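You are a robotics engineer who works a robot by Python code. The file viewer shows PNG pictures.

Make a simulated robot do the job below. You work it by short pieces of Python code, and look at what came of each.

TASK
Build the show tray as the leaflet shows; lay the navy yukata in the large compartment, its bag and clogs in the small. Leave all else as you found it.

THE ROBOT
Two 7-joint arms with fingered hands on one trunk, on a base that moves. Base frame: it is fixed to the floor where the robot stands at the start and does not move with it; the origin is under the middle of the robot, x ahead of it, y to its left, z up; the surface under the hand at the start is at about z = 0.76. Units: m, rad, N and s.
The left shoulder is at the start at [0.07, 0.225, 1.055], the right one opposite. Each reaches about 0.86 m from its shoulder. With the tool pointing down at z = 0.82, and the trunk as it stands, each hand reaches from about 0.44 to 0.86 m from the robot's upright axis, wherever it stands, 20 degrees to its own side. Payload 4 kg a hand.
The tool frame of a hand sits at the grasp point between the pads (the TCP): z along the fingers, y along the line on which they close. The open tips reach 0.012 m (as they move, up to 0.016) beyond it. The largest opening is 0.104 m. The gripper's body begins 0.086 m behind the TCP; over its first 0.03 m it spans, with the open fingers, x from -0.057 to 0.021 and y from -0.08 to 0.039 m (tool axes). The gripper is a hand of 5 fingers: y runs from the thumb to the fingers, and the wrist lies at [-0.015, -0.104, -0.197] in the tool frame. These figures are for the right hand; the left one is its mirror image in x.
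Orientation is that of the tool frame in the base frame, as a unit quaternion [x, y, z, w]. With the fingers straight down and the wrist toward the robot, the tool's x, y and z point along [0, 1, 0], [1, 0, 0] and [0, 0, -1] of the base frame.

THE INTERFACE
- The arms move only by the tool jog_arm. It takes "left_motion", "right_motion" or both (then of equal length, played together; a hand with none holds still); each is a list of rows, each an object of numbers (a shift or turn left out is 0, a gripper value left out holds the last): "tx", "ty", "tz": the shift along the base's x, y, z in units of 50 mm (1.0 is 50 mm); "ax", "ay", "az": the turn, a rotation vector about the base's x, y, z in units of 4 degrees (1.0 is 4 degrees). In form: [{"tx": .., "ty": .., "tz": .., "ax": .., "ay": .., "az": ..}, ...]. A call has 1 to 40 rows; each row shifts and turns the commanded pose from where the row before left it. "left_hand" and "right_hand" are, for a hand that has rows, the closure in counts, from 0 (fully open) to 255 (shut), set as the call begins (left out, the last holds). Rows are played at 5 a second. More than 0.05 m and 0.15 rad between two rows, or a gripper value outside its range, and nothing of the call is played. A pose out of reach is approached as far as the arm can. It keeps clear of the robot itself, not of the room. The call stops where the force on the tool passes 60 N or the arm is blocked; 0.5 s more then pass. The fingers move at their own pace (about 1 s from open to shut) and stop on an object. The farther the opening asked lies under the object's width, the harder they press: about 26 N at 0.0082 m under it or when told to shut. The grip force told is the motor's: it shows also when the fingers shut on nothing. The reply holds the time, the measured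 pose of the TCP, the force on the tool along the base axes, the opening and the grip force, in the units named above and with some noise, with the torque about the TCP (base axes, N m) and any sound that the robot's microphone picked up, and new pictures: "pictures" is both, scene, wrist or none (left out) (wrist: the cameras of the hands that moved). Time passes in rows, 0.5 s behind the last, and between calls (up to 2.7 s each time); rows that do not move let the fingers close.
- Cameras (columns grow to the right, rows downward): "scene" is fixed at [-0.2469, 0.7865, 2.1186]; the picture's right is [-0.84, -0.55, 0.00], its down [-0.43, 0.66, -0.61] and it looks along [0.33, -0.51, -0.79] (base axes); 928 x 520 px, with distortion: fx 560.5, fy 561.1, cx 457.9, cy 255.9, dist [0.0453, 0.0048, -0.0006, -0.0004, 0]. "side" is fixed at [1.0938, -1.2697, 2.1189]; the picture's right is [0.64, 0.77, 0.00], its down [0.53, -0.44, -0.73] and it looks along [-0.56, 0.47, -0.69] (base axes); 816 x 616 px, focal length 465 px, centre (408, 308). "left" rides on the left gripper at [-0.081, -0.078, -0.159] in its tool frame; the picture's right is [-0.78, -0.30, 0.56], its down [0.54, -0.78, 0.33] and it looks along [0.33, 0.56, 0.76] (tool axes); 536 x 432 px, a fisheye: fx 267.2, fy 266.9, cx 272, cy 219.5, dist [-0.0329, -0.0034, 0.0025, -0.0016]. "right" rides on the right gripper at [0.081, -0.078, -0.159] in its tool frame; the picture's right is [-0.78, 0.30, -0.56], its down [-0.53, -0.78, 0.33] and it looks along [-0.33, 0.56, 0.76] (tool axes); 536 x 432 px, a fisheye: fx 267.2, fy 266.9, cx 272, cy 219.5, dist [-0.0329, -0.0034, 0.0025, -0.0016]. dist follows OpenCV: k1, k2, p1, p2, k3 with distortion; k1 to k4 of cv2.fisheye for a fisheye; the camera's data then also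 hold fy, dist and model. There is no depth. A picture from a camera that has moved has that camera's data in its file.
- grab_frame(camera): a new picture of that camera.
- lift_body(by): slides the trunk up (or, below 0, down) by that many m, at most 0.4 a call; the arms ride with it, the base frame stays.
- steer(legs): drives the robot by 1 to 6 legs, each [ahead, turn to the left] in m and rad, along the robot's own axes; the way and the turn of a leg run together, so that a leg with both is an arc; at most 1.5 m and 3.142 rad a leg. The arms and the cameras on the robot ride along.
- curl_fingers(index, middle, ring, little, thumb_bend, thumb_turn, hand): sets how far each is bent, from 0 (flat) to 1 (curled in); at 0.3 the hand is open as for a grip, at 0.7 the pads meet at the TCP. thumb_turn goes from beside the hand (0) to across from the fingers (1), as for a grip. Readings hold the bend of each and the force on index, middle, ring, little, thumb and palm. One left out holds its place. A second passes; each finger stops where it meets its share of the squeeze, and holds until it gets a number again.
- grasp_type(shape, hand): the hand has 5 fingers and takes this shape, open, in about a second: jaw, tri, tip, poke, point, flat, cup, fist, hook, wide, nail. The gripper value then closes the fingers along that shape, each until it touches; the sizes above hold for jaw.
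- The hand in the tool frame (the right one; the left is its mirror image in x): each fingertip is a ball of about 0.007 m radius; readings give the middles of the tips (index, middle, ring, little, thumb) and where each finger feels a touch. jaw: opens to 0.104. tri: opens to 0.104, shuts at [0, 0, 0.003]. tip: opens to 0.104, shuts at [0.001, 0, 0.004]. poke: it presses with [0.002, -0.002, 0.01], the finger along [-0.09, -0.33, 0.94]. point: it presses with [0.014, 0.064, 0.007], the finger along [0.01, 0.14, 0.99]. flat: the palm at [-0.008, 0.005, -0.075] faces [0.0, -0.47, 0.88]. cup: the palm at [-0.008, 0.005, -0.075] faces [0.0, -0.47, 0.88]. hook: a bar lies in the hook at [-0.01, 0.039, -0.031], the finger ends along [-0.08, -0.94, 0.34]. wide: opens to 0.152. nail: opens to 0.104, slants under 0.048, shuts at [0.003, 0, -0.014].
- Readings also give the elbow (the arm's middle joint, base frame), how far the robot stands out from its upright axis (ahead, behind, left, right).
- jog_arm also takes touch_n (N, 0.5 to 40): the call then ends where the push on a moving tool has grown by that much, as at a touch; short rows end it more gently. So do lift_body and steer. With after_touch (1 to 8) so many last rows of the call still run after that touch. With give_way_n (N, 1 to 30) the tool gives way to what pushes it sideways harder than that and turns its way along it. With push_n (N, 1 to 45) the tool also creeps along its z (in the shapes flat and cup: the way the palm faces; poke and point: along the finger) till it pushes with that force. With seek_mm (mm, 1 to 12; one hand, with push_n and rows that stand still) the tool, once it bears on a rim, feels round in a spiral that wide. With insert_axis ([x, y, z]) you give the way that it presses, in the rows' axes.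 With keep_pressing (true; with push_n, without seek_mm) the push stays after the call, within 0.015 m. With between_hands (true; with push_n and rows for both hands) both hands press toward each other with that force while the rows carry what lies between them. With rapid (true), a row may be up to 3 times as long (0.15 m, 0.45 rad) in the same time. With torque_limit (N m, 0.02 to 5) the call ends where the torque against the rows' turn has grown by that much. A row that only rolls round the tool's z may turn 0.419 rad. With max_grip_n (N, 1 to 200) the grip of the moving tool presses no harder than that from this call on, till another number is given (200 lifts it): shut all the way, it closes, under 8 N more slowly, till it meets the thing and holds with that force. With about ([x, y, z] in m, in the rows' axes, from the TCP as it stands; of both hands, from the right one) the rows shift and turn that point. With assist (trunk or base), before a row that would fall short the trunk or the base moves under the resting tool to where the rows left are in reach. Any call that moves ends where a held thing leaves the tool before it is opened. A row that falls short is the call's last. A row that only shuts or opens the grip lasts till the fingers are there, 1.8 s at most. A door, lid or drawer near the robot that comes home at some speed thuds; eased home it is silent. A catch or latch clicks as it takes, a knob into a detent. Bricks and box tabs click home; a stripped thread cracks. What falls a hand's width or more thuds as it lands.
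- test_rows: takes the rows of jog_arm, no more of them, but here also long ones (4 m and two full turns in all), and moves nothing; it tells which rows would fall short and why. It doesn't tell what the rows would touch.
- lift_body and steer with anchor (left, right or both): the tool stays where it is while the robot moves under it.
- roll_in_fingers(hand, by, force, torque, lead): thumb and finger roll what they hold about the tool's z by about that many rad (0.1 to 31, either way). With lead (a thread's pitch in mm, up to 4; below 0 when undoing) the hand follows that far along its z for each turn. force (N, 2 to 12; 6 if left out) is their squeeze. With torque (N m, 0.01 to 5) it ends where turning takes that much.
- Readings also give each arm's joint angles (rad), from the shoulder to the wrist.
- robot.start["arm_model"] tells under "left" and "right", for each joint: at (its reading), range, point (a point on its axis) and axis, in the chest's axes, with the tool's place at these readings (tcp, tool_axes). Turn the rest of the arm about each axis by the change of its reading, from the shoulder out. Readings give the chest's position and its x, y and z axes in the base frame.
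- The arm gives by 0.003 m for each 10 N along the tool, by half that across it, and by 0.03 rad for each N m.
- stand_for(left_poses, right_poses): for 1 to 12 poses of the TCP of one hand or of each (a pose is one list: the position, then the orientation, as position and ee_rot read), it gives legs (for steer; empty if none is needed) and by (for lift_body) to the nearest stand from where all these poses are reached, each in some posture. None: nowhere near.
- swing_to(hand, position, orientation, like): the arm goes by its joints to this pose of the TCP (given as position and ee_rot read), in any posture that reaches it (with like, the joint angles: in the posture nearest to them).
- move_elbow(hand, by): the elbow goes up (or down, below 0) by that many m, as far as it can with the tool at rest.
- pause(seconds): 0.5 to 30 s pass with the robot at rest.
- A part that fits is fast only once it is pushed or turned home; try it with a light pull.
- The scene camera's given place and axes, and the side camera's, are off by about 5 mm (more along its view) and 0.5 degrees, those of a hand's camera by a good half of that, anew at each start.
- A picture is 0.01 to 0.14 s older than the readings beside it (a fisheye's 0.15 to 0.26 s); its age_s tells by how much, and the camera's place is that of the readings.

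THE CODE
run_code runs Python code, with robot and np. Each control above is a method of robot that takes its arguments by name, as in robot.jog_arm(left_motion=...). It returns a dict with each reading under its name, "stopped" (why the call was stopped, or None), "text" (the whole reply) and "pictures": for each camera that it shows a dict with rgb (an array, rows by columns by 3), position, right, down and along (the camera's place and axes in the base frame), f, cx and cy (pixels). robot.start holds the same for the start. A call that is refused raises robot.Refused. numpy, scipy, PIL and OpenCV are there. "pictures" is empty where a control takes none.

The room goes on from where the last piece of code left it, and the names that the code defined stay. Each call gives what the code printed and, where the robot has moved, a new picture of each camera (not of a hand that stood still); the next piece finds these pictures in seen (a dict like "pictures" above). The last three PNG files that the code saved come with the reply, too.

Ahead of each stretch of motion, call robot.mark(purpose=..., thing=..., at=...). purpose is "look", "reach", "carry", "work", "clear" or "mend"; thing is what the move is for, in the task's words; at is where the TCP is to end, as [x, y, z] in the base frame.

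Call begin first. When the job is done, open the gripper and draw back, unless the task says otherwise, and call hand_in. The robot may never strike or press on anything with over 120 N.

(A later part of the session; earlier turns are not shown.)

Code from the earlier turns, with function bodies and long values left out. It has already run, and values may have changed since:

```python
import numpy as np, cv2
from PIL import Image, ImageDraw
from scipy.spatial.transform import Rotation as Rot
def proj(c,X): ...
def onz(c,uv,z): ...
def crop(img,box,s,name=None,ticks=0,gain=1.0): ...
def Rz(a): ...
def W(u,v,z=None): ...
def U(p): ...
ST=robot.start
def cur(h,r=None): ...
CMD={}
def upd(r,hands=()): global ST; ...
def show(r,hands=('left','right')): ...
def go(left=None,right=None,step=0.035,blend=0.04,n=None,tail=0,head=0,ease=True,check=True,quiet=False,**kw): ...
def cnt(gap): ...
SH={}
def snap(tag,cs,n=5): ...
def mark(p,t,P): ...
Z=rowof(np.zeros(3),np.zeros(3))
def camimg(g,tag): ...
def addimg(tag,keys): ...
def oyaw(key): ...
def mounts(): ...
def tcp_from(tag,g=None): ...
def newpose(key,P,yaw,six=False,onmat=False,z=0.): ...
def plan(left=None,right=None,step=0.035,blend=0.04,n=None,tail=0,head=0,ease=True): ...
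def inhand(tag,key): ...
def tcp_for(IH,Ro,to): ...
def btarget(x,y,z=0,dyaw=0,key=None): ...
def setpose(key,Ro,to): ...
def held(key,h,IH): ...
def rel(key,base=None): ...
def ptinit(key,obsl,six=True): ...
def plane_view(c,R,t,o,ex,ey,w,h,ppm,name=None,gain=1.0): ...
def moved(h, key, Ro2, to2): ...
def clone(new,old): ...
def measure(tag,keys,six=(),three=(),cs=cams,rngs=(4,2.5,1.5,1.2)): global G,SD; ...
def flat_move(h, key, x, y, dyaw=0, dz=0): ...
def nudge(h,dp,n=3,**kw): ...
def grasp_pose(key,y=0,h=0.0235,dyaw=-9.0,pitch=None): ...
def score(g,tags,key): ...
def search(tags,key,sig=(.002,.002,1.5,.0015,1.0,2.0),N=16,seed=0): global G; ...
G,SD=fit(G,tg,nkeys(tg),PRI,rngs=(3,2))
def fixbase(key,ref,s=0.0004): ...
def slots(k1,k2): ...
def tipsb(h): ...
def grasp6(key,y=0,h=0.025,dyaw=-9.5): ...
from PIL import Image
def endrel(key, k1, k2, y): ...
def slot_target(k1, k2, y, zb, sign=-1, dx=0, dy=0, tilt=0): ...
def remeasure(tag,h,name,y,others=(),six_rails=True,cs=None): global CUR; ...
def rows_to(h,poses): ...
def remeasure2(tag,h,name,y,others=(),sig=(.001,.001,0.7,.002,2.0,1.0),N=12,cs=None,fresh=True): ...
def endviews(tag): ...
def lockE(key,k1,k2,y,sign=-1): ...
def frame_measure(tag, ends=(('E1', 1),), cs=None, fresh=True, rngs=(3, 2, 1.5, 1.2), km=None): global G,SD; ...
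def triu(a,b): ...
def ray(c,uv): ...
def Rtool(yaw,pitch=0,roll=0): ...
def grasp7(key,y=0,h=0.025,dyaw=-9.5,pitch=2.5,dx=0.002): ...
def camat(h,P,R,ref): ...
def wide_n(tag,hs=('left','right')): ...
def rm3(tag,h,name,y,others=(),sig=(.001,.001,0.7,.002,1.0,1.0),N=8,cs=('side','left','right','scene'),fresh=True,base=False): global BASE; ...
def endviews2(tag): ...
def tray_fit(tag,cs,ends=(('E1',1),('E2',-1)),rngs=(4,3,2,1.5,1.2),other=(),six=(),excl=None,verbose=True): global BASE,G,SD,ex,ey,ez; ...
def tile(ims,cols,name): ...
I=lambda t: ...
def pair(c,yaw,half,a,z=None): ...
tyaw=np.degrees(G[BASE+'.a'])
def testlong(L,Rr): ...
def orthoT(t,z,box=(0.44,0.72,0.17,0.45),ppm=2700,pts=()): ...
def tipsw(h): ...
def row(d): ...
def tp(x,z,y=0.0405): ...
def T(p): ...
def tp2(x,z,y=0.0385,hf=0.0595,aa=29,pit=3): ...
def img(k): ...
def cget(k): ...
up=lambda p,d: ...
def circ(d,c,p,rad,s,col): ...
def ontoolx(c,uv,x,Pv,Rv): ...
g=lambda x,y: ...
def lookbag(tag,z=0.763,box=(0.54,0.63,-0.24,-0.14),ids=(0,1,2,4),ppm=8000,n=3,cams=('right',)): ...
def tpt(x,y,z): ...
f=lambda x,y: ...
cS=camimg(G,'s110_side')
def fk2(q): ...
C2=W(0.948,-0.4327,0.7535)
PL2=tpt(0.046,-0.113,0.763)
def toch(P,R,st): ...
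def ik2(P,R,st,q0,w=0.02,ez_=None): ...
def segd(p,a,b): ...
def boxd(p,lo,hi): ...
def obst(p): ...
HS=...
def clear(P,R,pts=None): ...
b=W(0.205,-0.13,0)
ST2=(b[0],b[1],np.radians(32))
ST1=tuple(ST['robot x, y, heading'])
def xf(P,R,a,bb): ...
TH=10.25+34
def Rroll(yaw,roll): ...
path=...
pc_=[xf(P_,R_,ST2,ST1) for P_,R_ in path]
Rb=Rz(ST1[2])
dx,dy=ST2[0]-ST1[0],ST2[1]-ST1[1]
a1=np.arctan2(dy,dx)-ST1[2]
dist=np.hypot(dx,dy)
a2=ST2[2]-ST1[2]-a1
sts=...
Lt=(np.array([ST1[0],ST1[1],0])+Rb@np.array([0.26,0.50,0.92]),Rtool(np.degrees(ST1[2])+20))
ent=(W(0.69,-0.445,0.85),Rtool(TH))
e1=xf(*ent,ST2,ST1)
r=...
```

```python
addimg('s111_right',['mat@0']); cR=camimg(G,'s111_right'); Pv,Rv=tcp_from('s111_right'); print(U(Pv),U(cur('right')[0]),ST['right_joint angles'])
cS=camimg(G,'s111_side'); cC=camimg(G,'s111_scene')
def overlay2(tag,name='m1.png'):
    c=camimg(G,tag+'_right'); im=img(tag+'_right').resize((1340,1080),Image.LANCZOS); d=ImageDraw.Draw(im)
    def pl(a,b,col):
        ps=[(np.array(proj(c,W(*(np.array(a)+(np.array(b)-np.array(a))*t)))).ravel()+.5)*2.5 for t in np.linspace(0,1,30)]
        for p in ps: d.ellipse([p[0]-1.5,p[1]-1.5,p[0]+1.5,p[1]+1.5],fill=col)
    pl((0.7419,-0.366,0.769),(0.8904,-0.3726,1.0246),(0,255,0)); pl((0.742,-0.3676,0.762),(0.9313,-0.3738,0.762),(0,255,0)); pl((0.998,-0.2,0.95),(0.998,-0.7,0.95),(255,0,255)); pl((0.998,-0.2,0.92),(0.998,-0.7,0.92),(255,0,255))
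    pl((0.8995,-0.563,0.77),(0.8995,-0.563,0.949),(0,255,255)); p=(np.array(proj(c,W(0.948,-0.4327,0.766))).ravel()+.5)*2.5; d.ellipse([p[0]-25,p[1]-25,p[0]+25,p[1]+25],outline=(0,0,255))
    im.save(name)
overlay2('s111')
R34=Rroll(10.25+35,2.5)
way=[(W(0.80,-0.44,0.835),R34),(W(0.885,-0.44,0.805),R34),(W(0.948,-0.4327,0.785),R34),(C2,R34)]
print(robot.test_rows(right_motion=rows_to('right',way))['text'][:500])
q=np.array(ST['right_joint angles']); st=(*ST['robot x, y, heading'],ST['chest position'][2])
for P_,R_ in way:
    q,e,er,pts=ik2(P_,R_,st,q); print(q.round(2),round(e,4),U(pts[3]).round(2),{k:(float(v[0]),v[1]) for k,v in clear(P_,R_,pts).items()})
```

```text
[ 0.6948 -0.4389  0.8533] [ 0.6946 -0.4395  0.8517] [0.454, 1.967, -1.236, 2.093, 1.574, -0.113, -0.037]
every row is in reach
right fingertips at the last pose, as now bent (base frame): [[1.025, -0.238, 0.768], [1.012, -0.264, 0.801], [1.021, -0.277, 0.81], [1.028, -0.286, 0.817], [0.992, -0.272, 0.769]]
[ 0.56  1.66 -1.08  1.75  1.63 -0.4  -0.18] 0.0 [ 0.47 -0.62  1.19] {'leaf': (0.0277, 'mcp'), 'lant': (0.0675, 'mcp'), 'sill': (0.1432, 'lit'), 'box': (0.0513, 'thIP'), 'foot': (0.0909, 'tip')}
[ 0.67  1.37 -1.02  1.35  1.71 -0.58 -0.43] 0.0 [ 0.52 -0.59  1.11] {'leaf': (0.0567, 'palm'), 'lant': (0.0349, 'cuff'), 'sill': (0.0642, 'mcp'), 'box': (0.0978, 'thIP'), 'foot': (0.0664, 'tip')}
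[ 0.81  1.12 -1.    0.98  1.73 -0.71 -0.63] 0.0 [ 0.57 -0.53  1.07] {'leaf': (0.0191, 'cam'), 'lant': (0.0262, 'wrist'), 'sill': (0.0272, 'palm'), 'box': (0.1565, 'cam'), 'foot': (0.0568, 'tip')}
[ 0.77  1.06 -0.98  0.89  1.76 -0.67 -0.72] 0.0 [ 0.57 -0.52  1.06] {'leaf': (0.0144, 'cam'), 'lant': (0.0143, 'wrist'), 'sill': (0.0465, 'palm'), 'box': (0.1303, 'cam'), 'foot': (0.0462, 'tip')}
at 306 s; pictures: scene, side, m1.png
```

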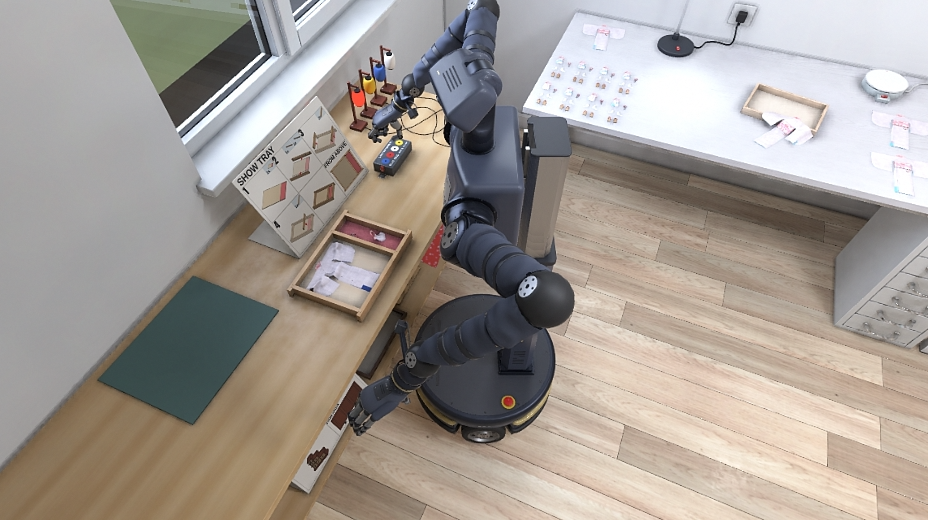

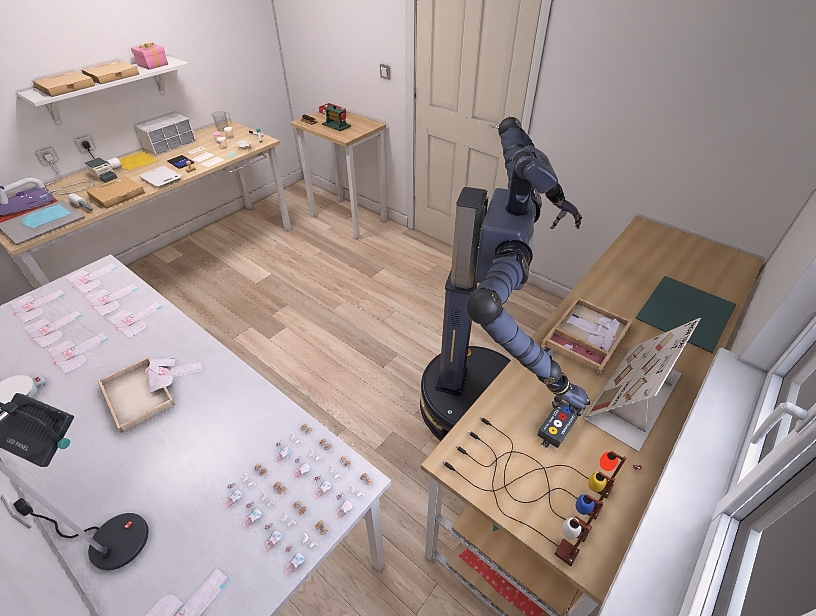

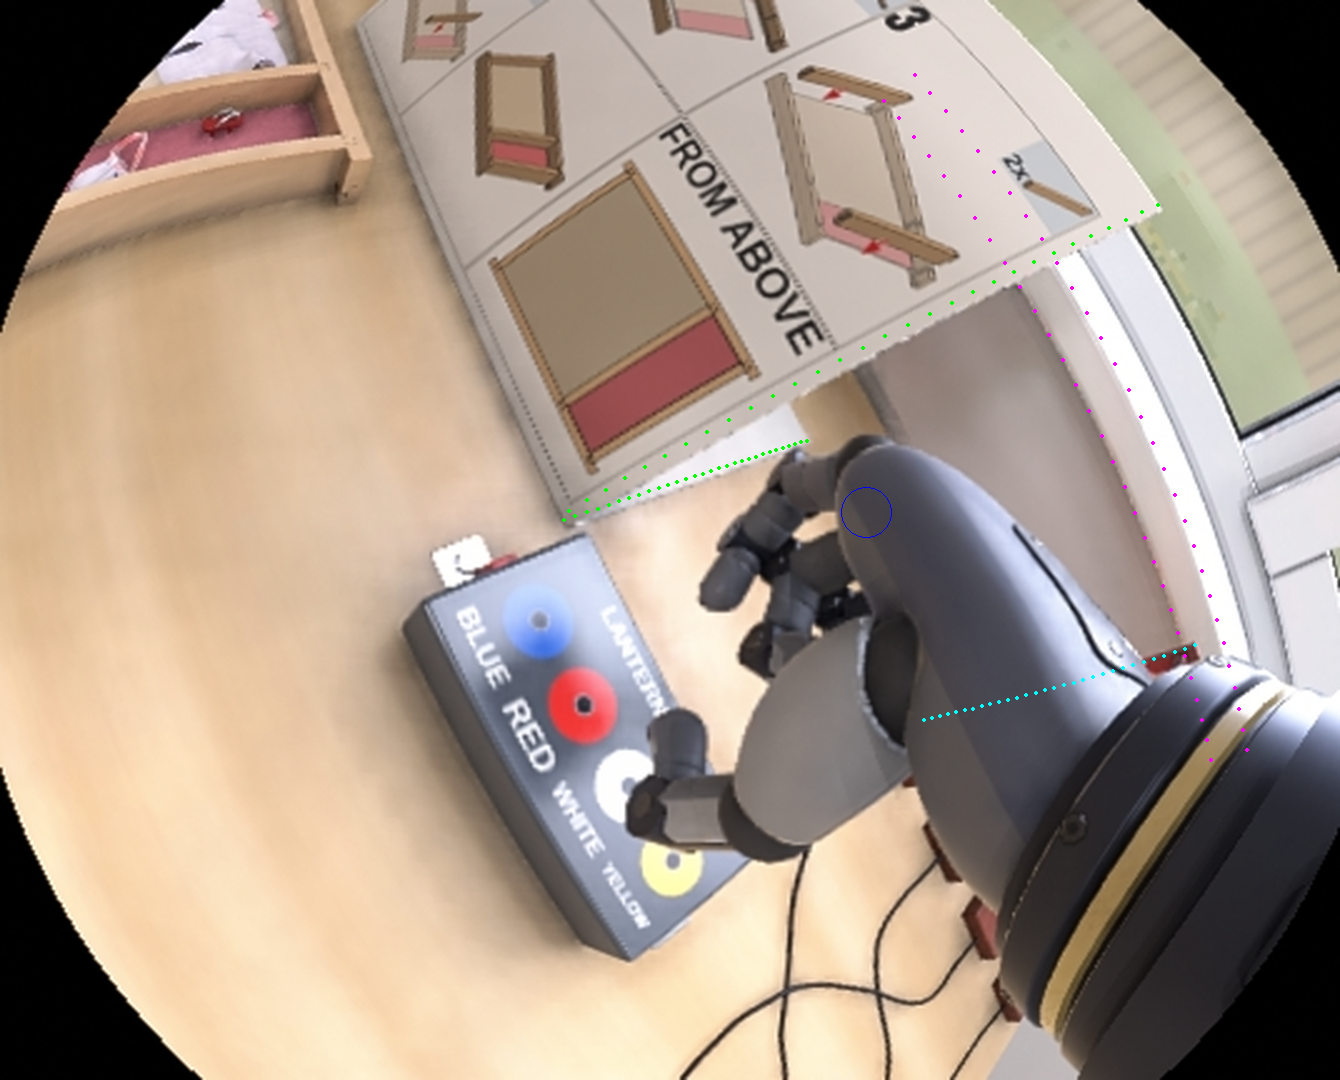

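```python
way=[(W(0.79,-0.448,0.835),R34),(W(0.86,-0.444,0.815),R34),(W(0.915,-0.442,0.795),R34)]
allp=[CMD['right']]+way; mins={}
for (A_,Ra),(B_,Rb_) in zip(allp[:-1],allp[1:]):
    for t in np.linspace(0,1,8):
        for k,v in clear(A_+(B_-A_)*t,Rb_).items():
            if k not in mins or v[0]<mins[k][0]: mins[k]=(float(v[0]),v[1])
print(mins)
if min(v[0] for v in mins.values())>0.02:
    r=go(right=way,step=0.025,right_hand=cnt(0.037))
    print(r['right_joint angles'],U(np.array(r['right_elbow'])))
    cR,Pv,Rv=lookbag('s112',z=0.767,box=(0.905,0.985,-0.475,-0.395),ids=(0,4),ppm=9000,cams=('right','scene','side'),n=4)
    overlay2('s112','m2.png')
```

```text
{'leaf': (0.028, 'pip'), 'lant': (0.0245, 'cuff'), 'sill': (0.0421, 'mcp'), 'box': (0.045, 'tip'), 'foot': (0.0607, 'tip')}
  > right joints allow a turn about the tool's z of: [0.175, -0.873]
right uvz [ 0.9154 -0.4406  0.7953] yaw 44.97 err mm [0.4 1.4 0.3] rot [ 0.07  0.25 -0.28] F [0.3 0.9 0.7] M [ 0.04 -0.03  0.  ] gap 0.0369 grip 0.0 [0.1, 0.0, 0.0, 0.0, 0.0, 0.0] elbow [ 0.54 -0.57  1.09]
t 308.5 base [0.2196, -0.0923, 0.573] chest z 1.1729
[0.667, 1.26, -0.932, 1.197, 1.705, -0.658, -0.522] [ 0.5427 -0.5653  1.09  ]
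tcp vis [ 0.9155 -0.441   0.7963] cmd [ 0.915 -0.442  0.795]
[[ 0.9363 -0.4238  0.8097]
 [ 0.917  -0.4486  0.8435]
 [ 0.9227 -0.4639  0.8524]
 [ 0.9273 -0.4728  0.8594]
 [ 0.8915 -0.4541  0.8115]]
at 309 s; pictures: scene, right, side, m1.png, m2.png
```

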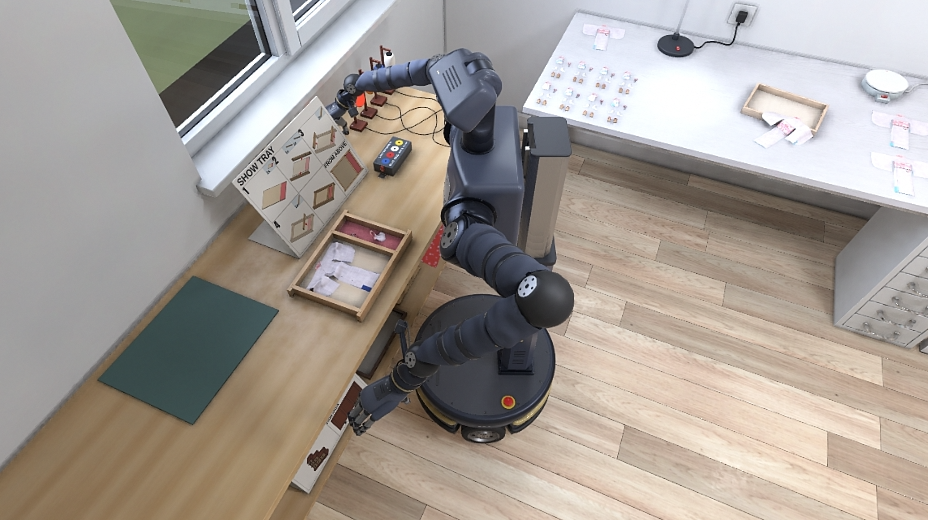

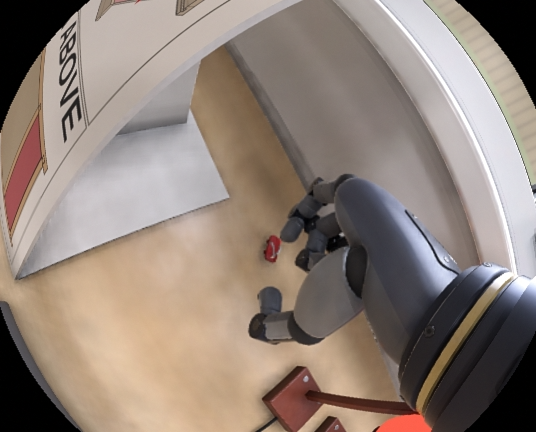

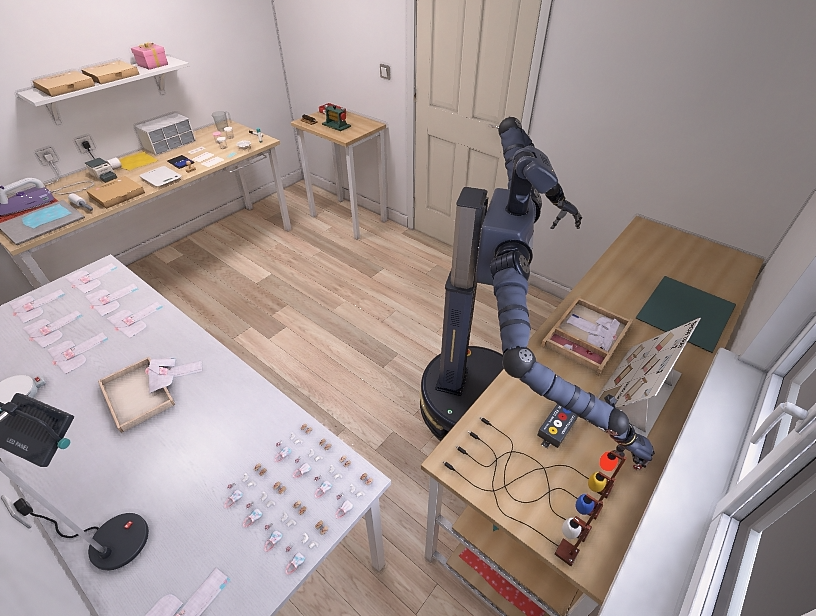

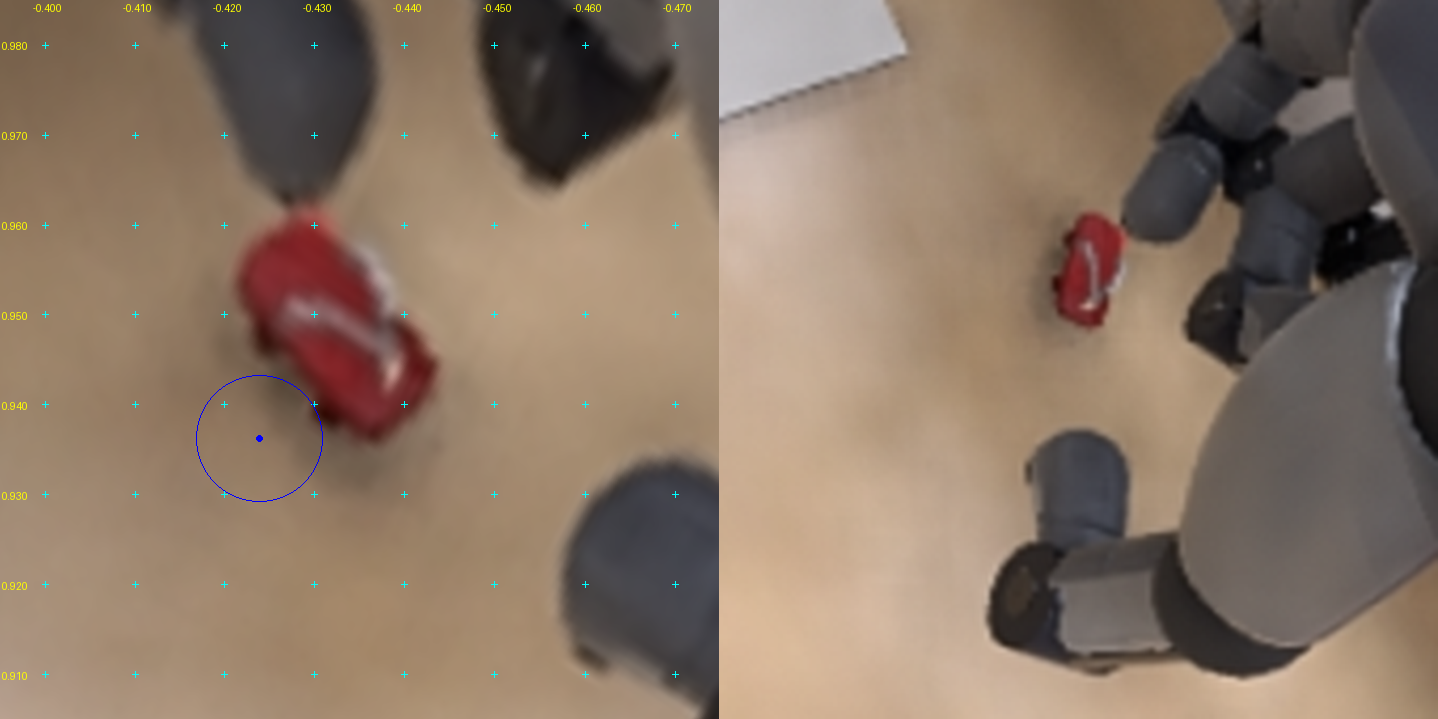

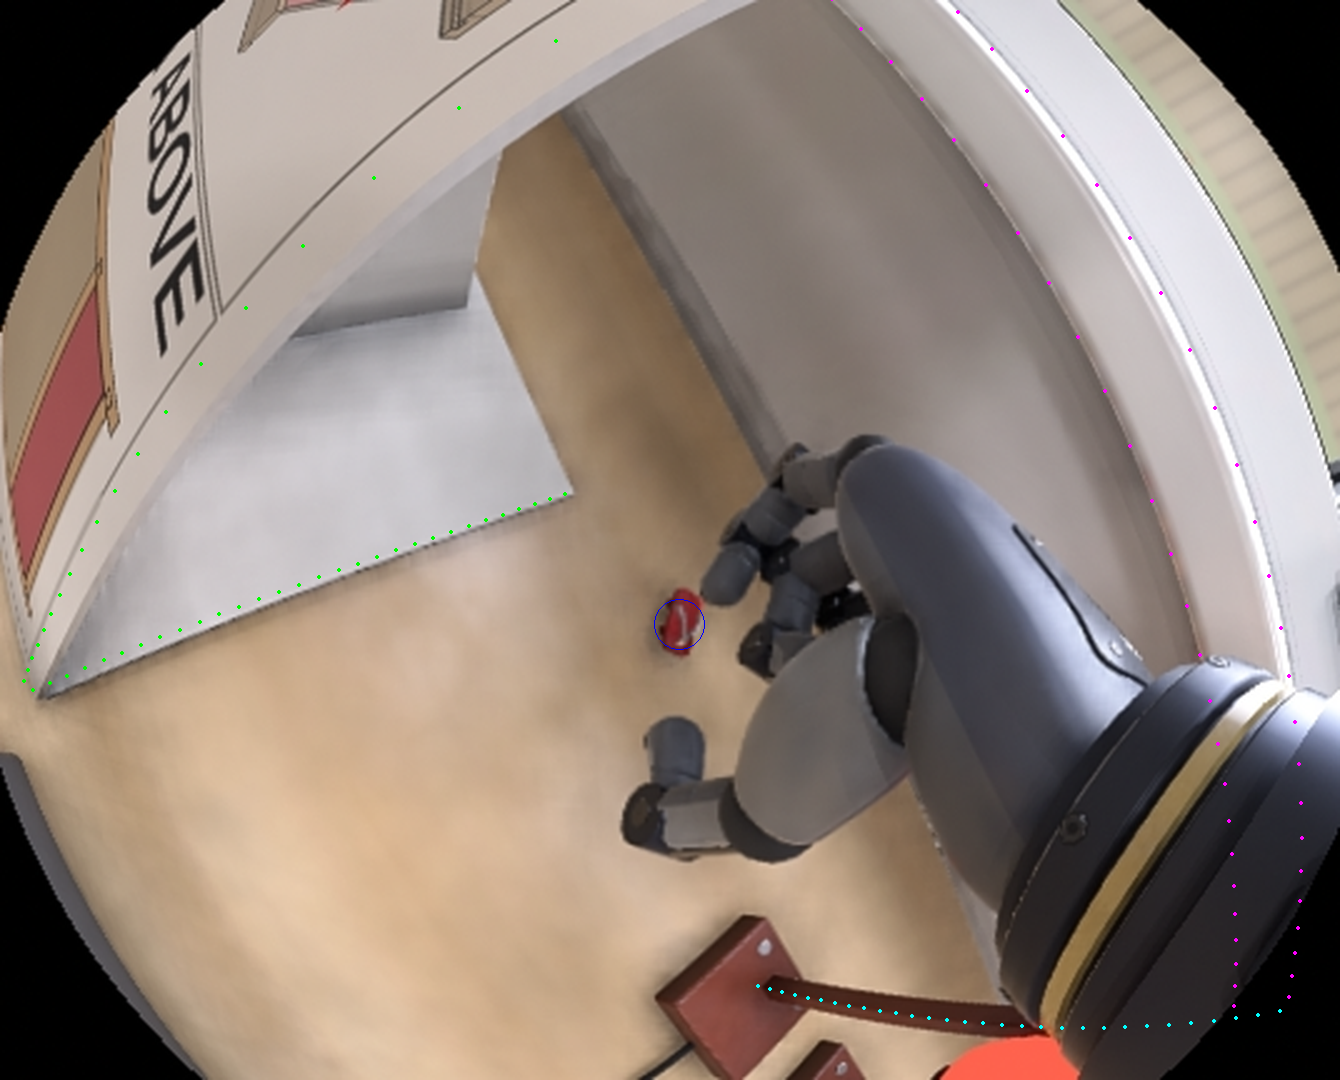

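```python
c1=camimg(G,'s111_right'); c2=camimg(G,'s112_right')
g=lambda x,y:(x/2.5-.5,y/2.5-.5)
def planeof(c,pts):
    D=np.array([np.array(ray(c,g(*p))).ravel() for p in pts]); n=np.linalg.svd(D)[2][-1]; return n,n@c['position'],D@n
n1,d1,e1_=planeof(c1,[(1160,208),(1000,286),(850,369),(700,455),(580,522)])
n2,d2,e2_=planeof(c2,[(750,0),(580,98),(450,200),(300,336),(200,450),(100,590),(45,692)])
print(e1_.round(4),e2_.round(4))
for z in (0.77,0.85,0.92,0.96,1.02):
    A_=np.array([n1,n2,[0,0,1]]); print(z,U(np.linalg.solve(A_,[d1,d2,z])).round(4))
crop(SH['s112_right']['rgb'],(60,0,320,200),5,'m1.png',20)
a=crop(SH['s112_scene']['rgb'],(310,60,390,140),10,None,10); b=crop(SH['s112_side']['rgb'],(585,400,665,480),10,None,10)
da,db=ImageDraw.Draw(a),ImageDraw.Draw(b); Pq,Rq=cur('right'); cS=camimg(G,'s112_side'); cC=camimg(G,'s112_scene')
for c_,r_,n_ in HS:
    p=Pq+Rq@np.array(c_)
    for dd,cam,o,fpx in ((da,cC,(310,60),560),(db,cS,(585,400),465)):
        uv=(np.array(proj(cam,p)).ravel()+.5-o)*10; rr=r_*fpx/((p-cam['position'])@cam['along'])*10; dd.ellipse([uv[0]-rr,uv[1]-rr,uv[0]+rr,uv[1]+rr],outline=(0,255,0))
can=Image.new('RGB',(1600,800)); can.paste(a,(0,0)); can.paste(b,(800,0)); can.save('m2.png')
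```

```text
[-0.0005  0.0022 -0.0012 -0.0027  0.0023] [ 0.0087  0.0021 -0.0084 -0.0057 -0.0029  0.0041  0.0063]
0.77 [ 0.7484 -0.3726  0.77  ]
0.85 [ 0.7954 -0.3727  0.85  ]
0.92 [ 0.8366 -0.3727  0.92  ]
0.96 [ 0.8601 -0.3727  0.96  ]
1.02 [ 0.8953 -0.3727  1.02  ]
at 309 s; pictures: m1.png, m2.png
```

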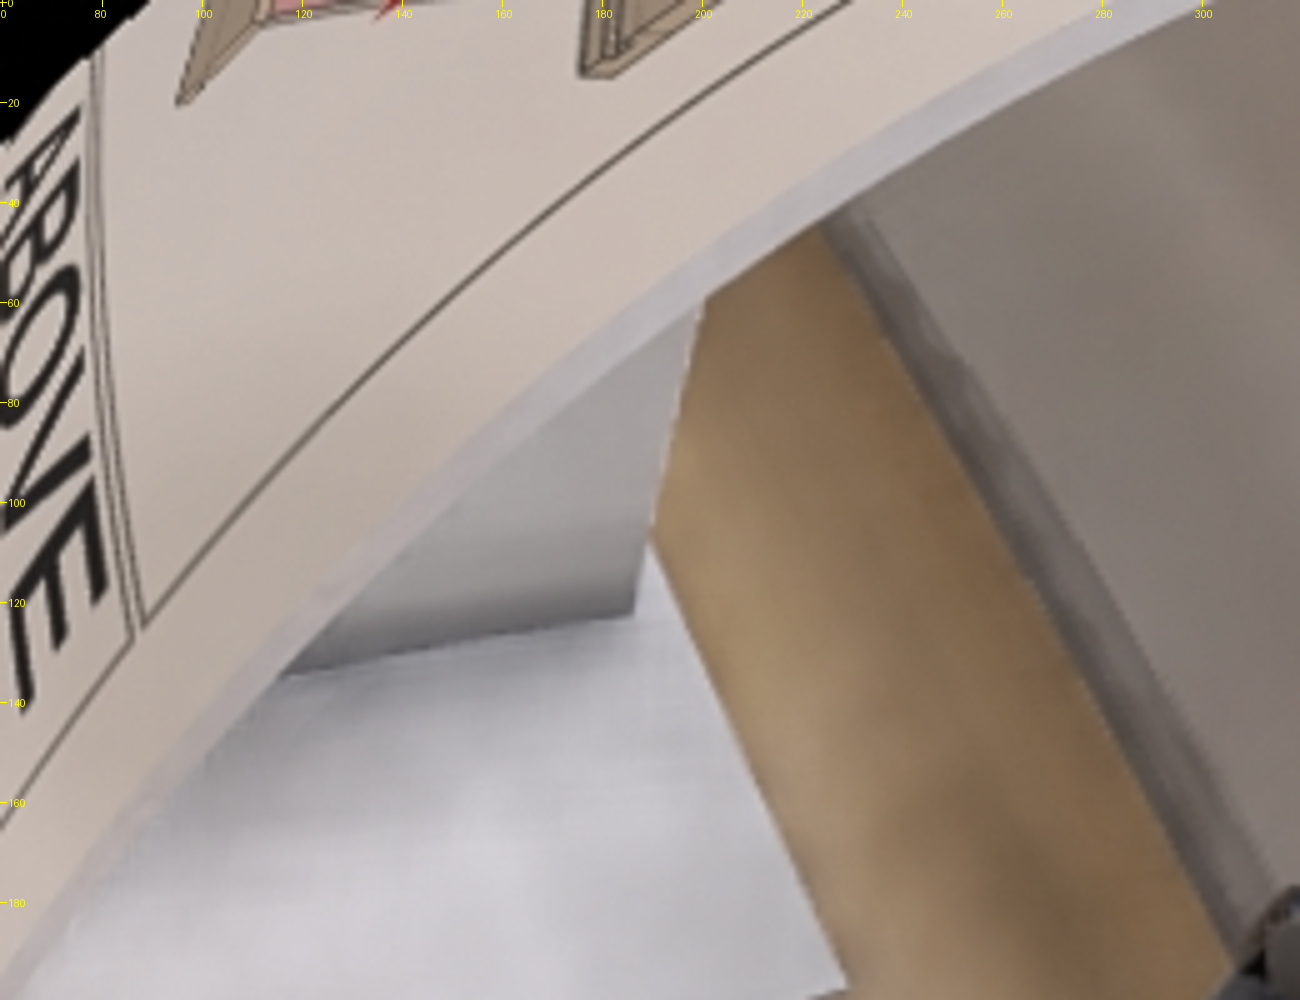

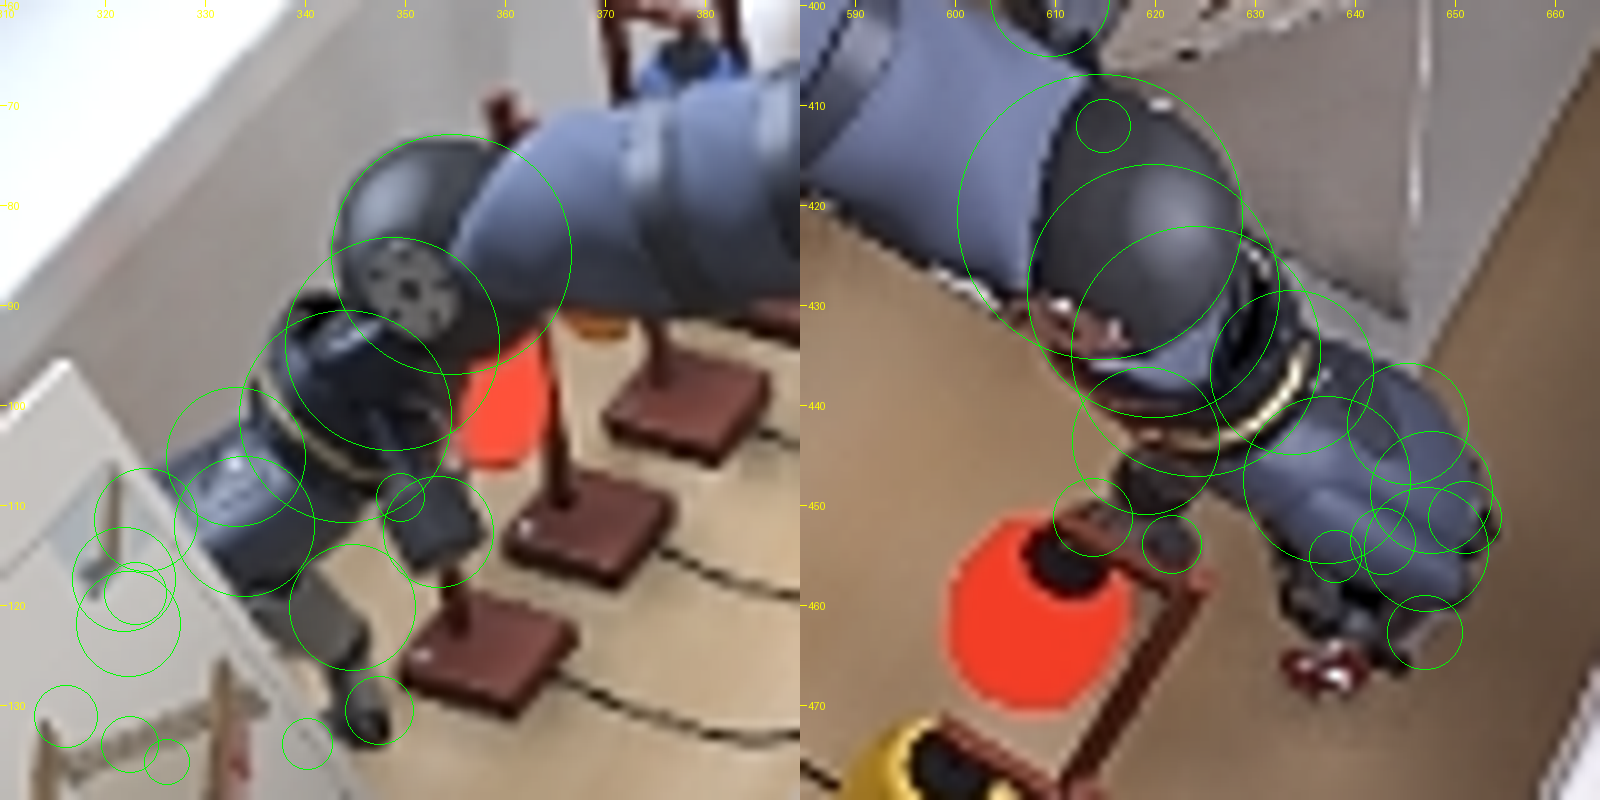

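```python
R37=Rroll(10.25+36.5,3.0)
clog2=W(0.949,-0.4325,0.0)+(CMD['right'][0]-Pv)*np.array([1,1,0])*0.6
off=R37@np.array([0.002,-0.0005,-0.014]); Pg=np.array([clog2[0]-off[0],clog2[1]-off[1],0.7585])
print(U(Pg),clear(Pg-np.array([0,0,0.005]),R37))
mark('reach','second clog',Pg-np.array([0,0,0.005]))
r=go(right=[(Pg+np.array([0,0,0.022]),R37),(Pg,R37)],n=8,blend=0.008)
print(r['right_joint angles'],U(np.array(r['right_elbow'])))
cR,Pv,Rv=lookbag('s113',z=0.767,box=(0.905,0.985,-0.475,-0.395),ids=(0,4),ppm=9000,cams=('right','scene','side'),n=4)
overlay2('s113','m2.png')
```

```text
[ 0.9507 -0.435   0.7585] {'leaf': (np.float64(0.0186), 'cam'), 'lant': (np.float64(0.0112), 'wrist'), 'sill': (np.float64(0.0443), 'palm'), 'box': (np.float64(0.1304), 'cam'), 'foot': (np.float64(0.0489), 'tip')}
  > right joints allow a turn about the tool's z of: [0.175, -0.349]
right uvz [ 0.9509 -0.4334  0.7598] yaw 46.42 err mm [0.2 1.5 1.3] rot [ 0.33  0.38 -0.33] F [ 0.1 -0.2  0.2] M [ 0.01 -0.01  0.02] gap 0.0369 grip 0.1 [0.0, 0.1, 0.1, 0.0, 0.0, 0.1] elbow [ 0.58 -0.52  1.05]
t 310.6 base [0.2196, -0.0922, 0.573] chest z 1.1729
[0.737, 1.058, -0.894, 0.899, 1.717, -0.717, -0.735] [ 0.578  -0.5208  1.051 ]
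tcp vis [ 0.9521 -0.4329  0.7589] cmd [ 0.9507 -0.435   0.7585]
[[ 0.9724 -0.4151  0.7721]
 [ 0.9537 -0.4401  0.8061]
 [ 0.9598 -0.4552  0.8151]
 [ 0.9646 -0.4639  0.8222]
 [ 0.9284 -0.4464  0.7741]]
at 311 s; pictures: scene, right, side, m1.png, m2.png
```

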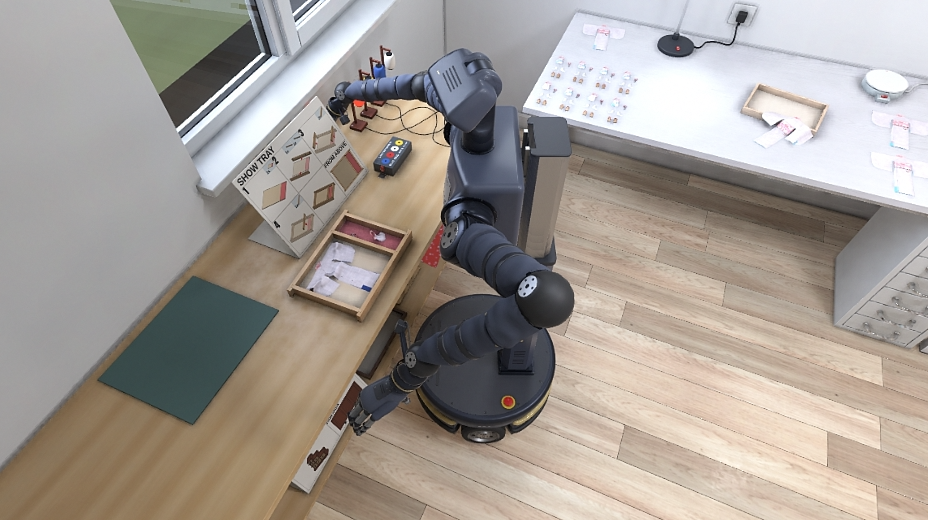

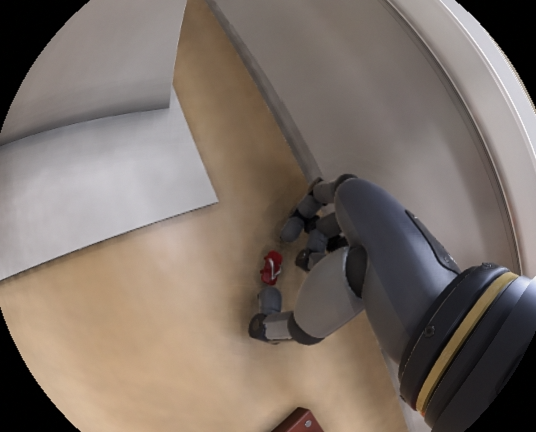

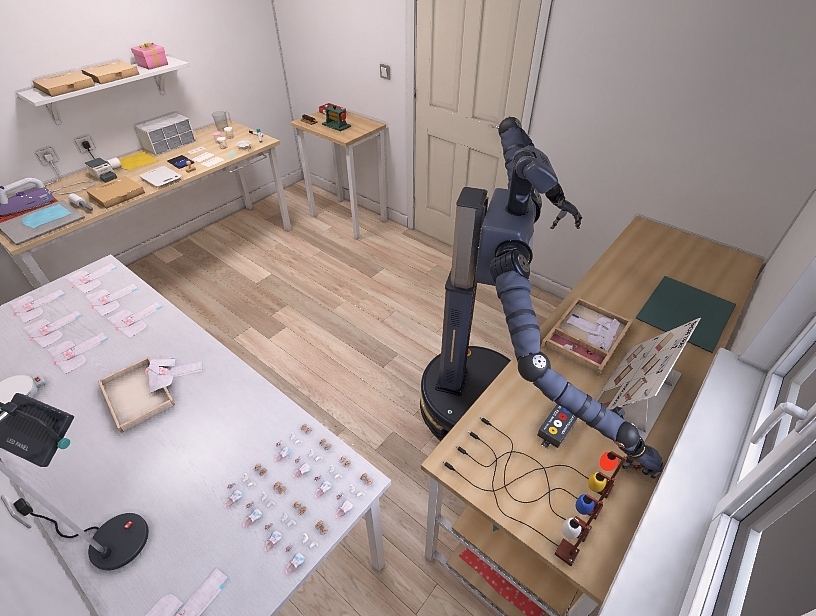

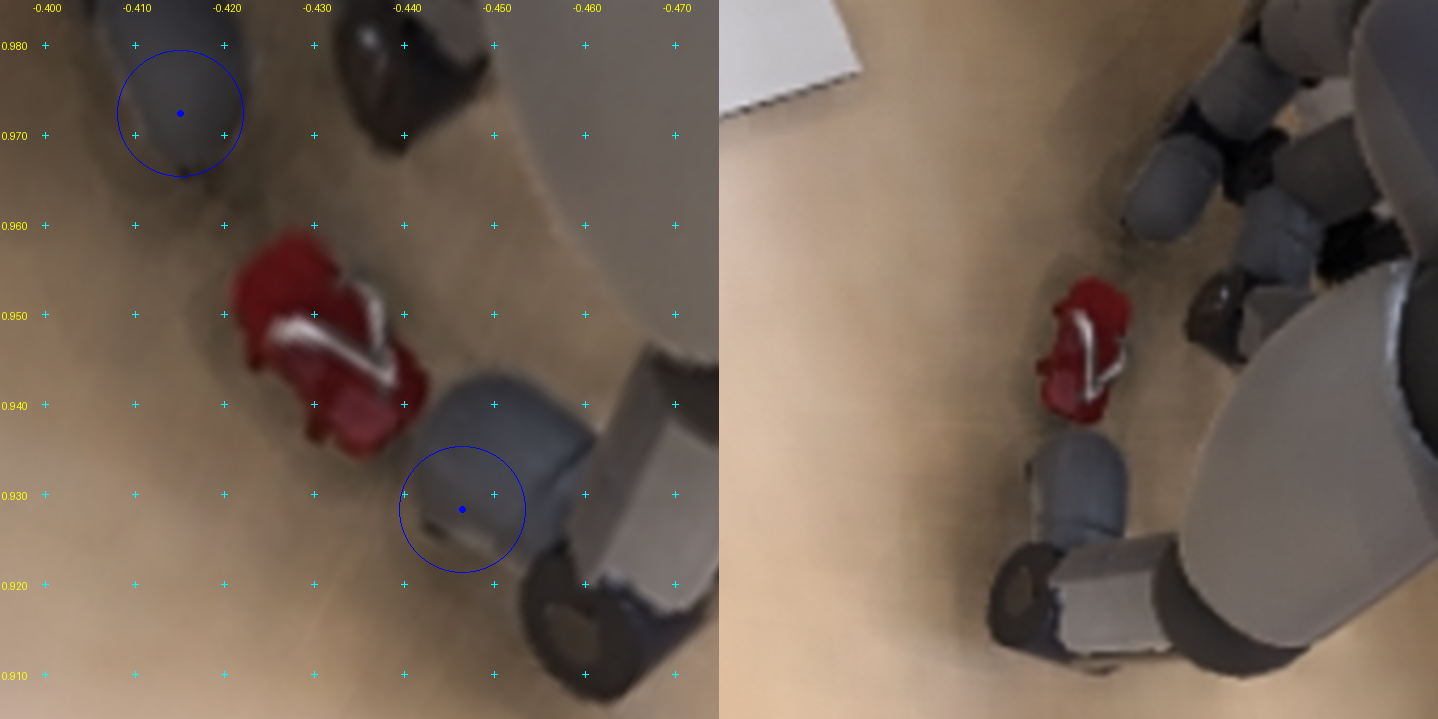

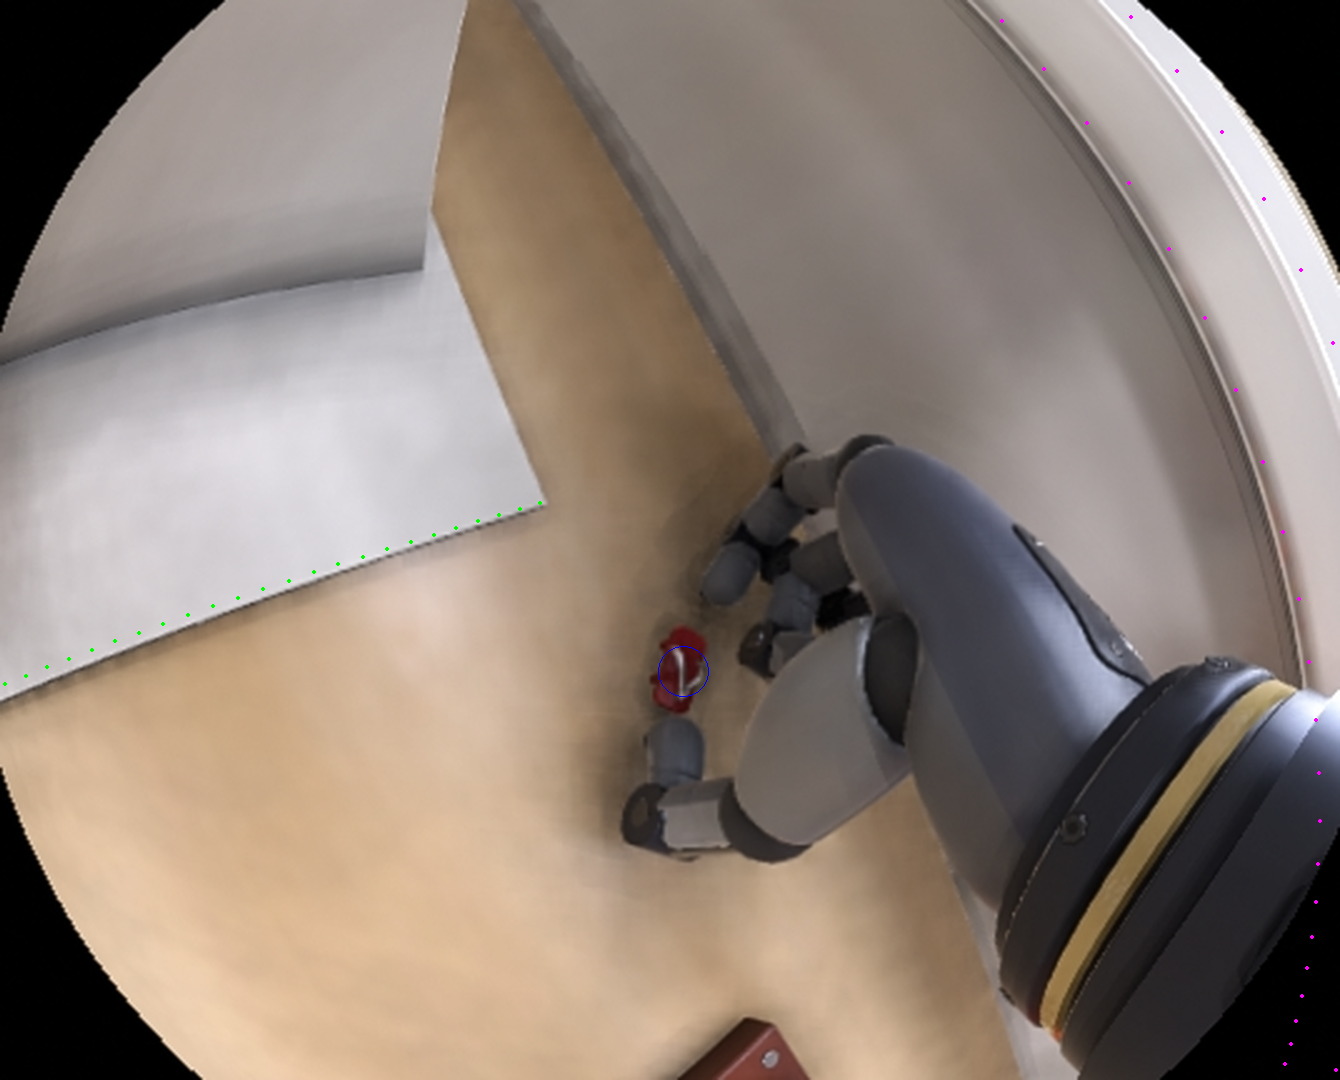

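```python
print(ST['right_fingertips'])
Pc,Rc=CMD['right']; d=-Rc[:,1]*0.0015+Rc[:,0]*0.0007; d[2]=0
Rn=Rot.from_rotvec(-Rc[:,0]*np.radians(0.7)).as_matrix()@Rot.from_rotvec(-Rc[:,1]*np.radians(0.3)).as_matrix()@Rc
print('thumb/index dz',(Rn@np.array([0,-0.025,0])-Rc@np.array([0,-0.025,0]))[2],clear(Pc+d-np.array([0,0,0.005]),Rn))
poses=[(Pc+d*0.6+np.array([0,0,-0.002]),Rn),(Pc+d+np.array([0,0,-0.004]),Rn)]
r=robot.jog_arm(right_motion=rows_to('right',poses)+[Z]*6,push_n=3); upd(r); print(r['stopped'])
CMD['right']=(Pc+d,Rn); CMD['right'][0][2]=cur('right')[0][2]-0.0025; show(r,['right']); print(r.get('right_mean force'),r['right_fingertips'])
cR,Pv,Rv=lookbag('s114',z=0.7665,box=(0.905,0.985,-0.475,-0.395),ids=(0,4),ppm=9000)
```

```text
[[0.0017, 0.0269, -0.0135], [-0.0088, -0.0032, -0.0469], [-0.025, -0.0073, -0.0552], [-0.0351, -0.0086, -0.0618], [0.0025, -0.0272, -0.0152]]
thumb/index dz -0.00030500644650497804 {'leaf': (np.float64(0.0199), 'cam'), 'lant': (np.float64(0.0102), 'wrist'), 'sill': (np.float64(0.0464), 'palm'), 'box': (np.float64(0.1269), 'cam'), 'foot': (np.float64(0.0481), 'tip')}
None
  > right joints allow a turn about the tool's z of: [0.175, -0.349]
right uvz [ 0.9497 -0.4358  0.7524] yaw 46.34 err mm [ 0.6 -0.4  2.5] rot [ 0.04 -0.16 -0.45] F [-0.6  0.1  3.4] M [ 0.04 -0.05 -0.04] gap 0.0374 grip 0.0 [2.9, 0.0, 0.1, 0.0, 0.5, 0.1] elbow [ 0.57 -0.52  1.05]
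t 312.4 base [0.2196, -0.0923, 0.573] chest z 1.173
[0.18, 0.25, 3.71] [[0.0017, 0.0269, -0.0135], [-0.0088, -0.0032, -0.0469], [-0.025, -0.0073, -0.0552], [-0.0351, -0.0086, -0.0618], [0.0025, -0.0272, -0.0152]]
tcp vis [ 0.9491 -0.4333  0.7542] cmd [ 0.9491 -0.4353  0.7499]
[[ 0.9692 -0.4156  0.768 ]
 [ 0.9496 -0.4406  0.8015]
 [ 0.9555 -0.4558  0.8106]
 [ 0.9601 -0.4645  0.8177]
 [ 0.925  -0.4468  0.7689]]
at 312 s; pictures: scene, right, side, m1.png
```

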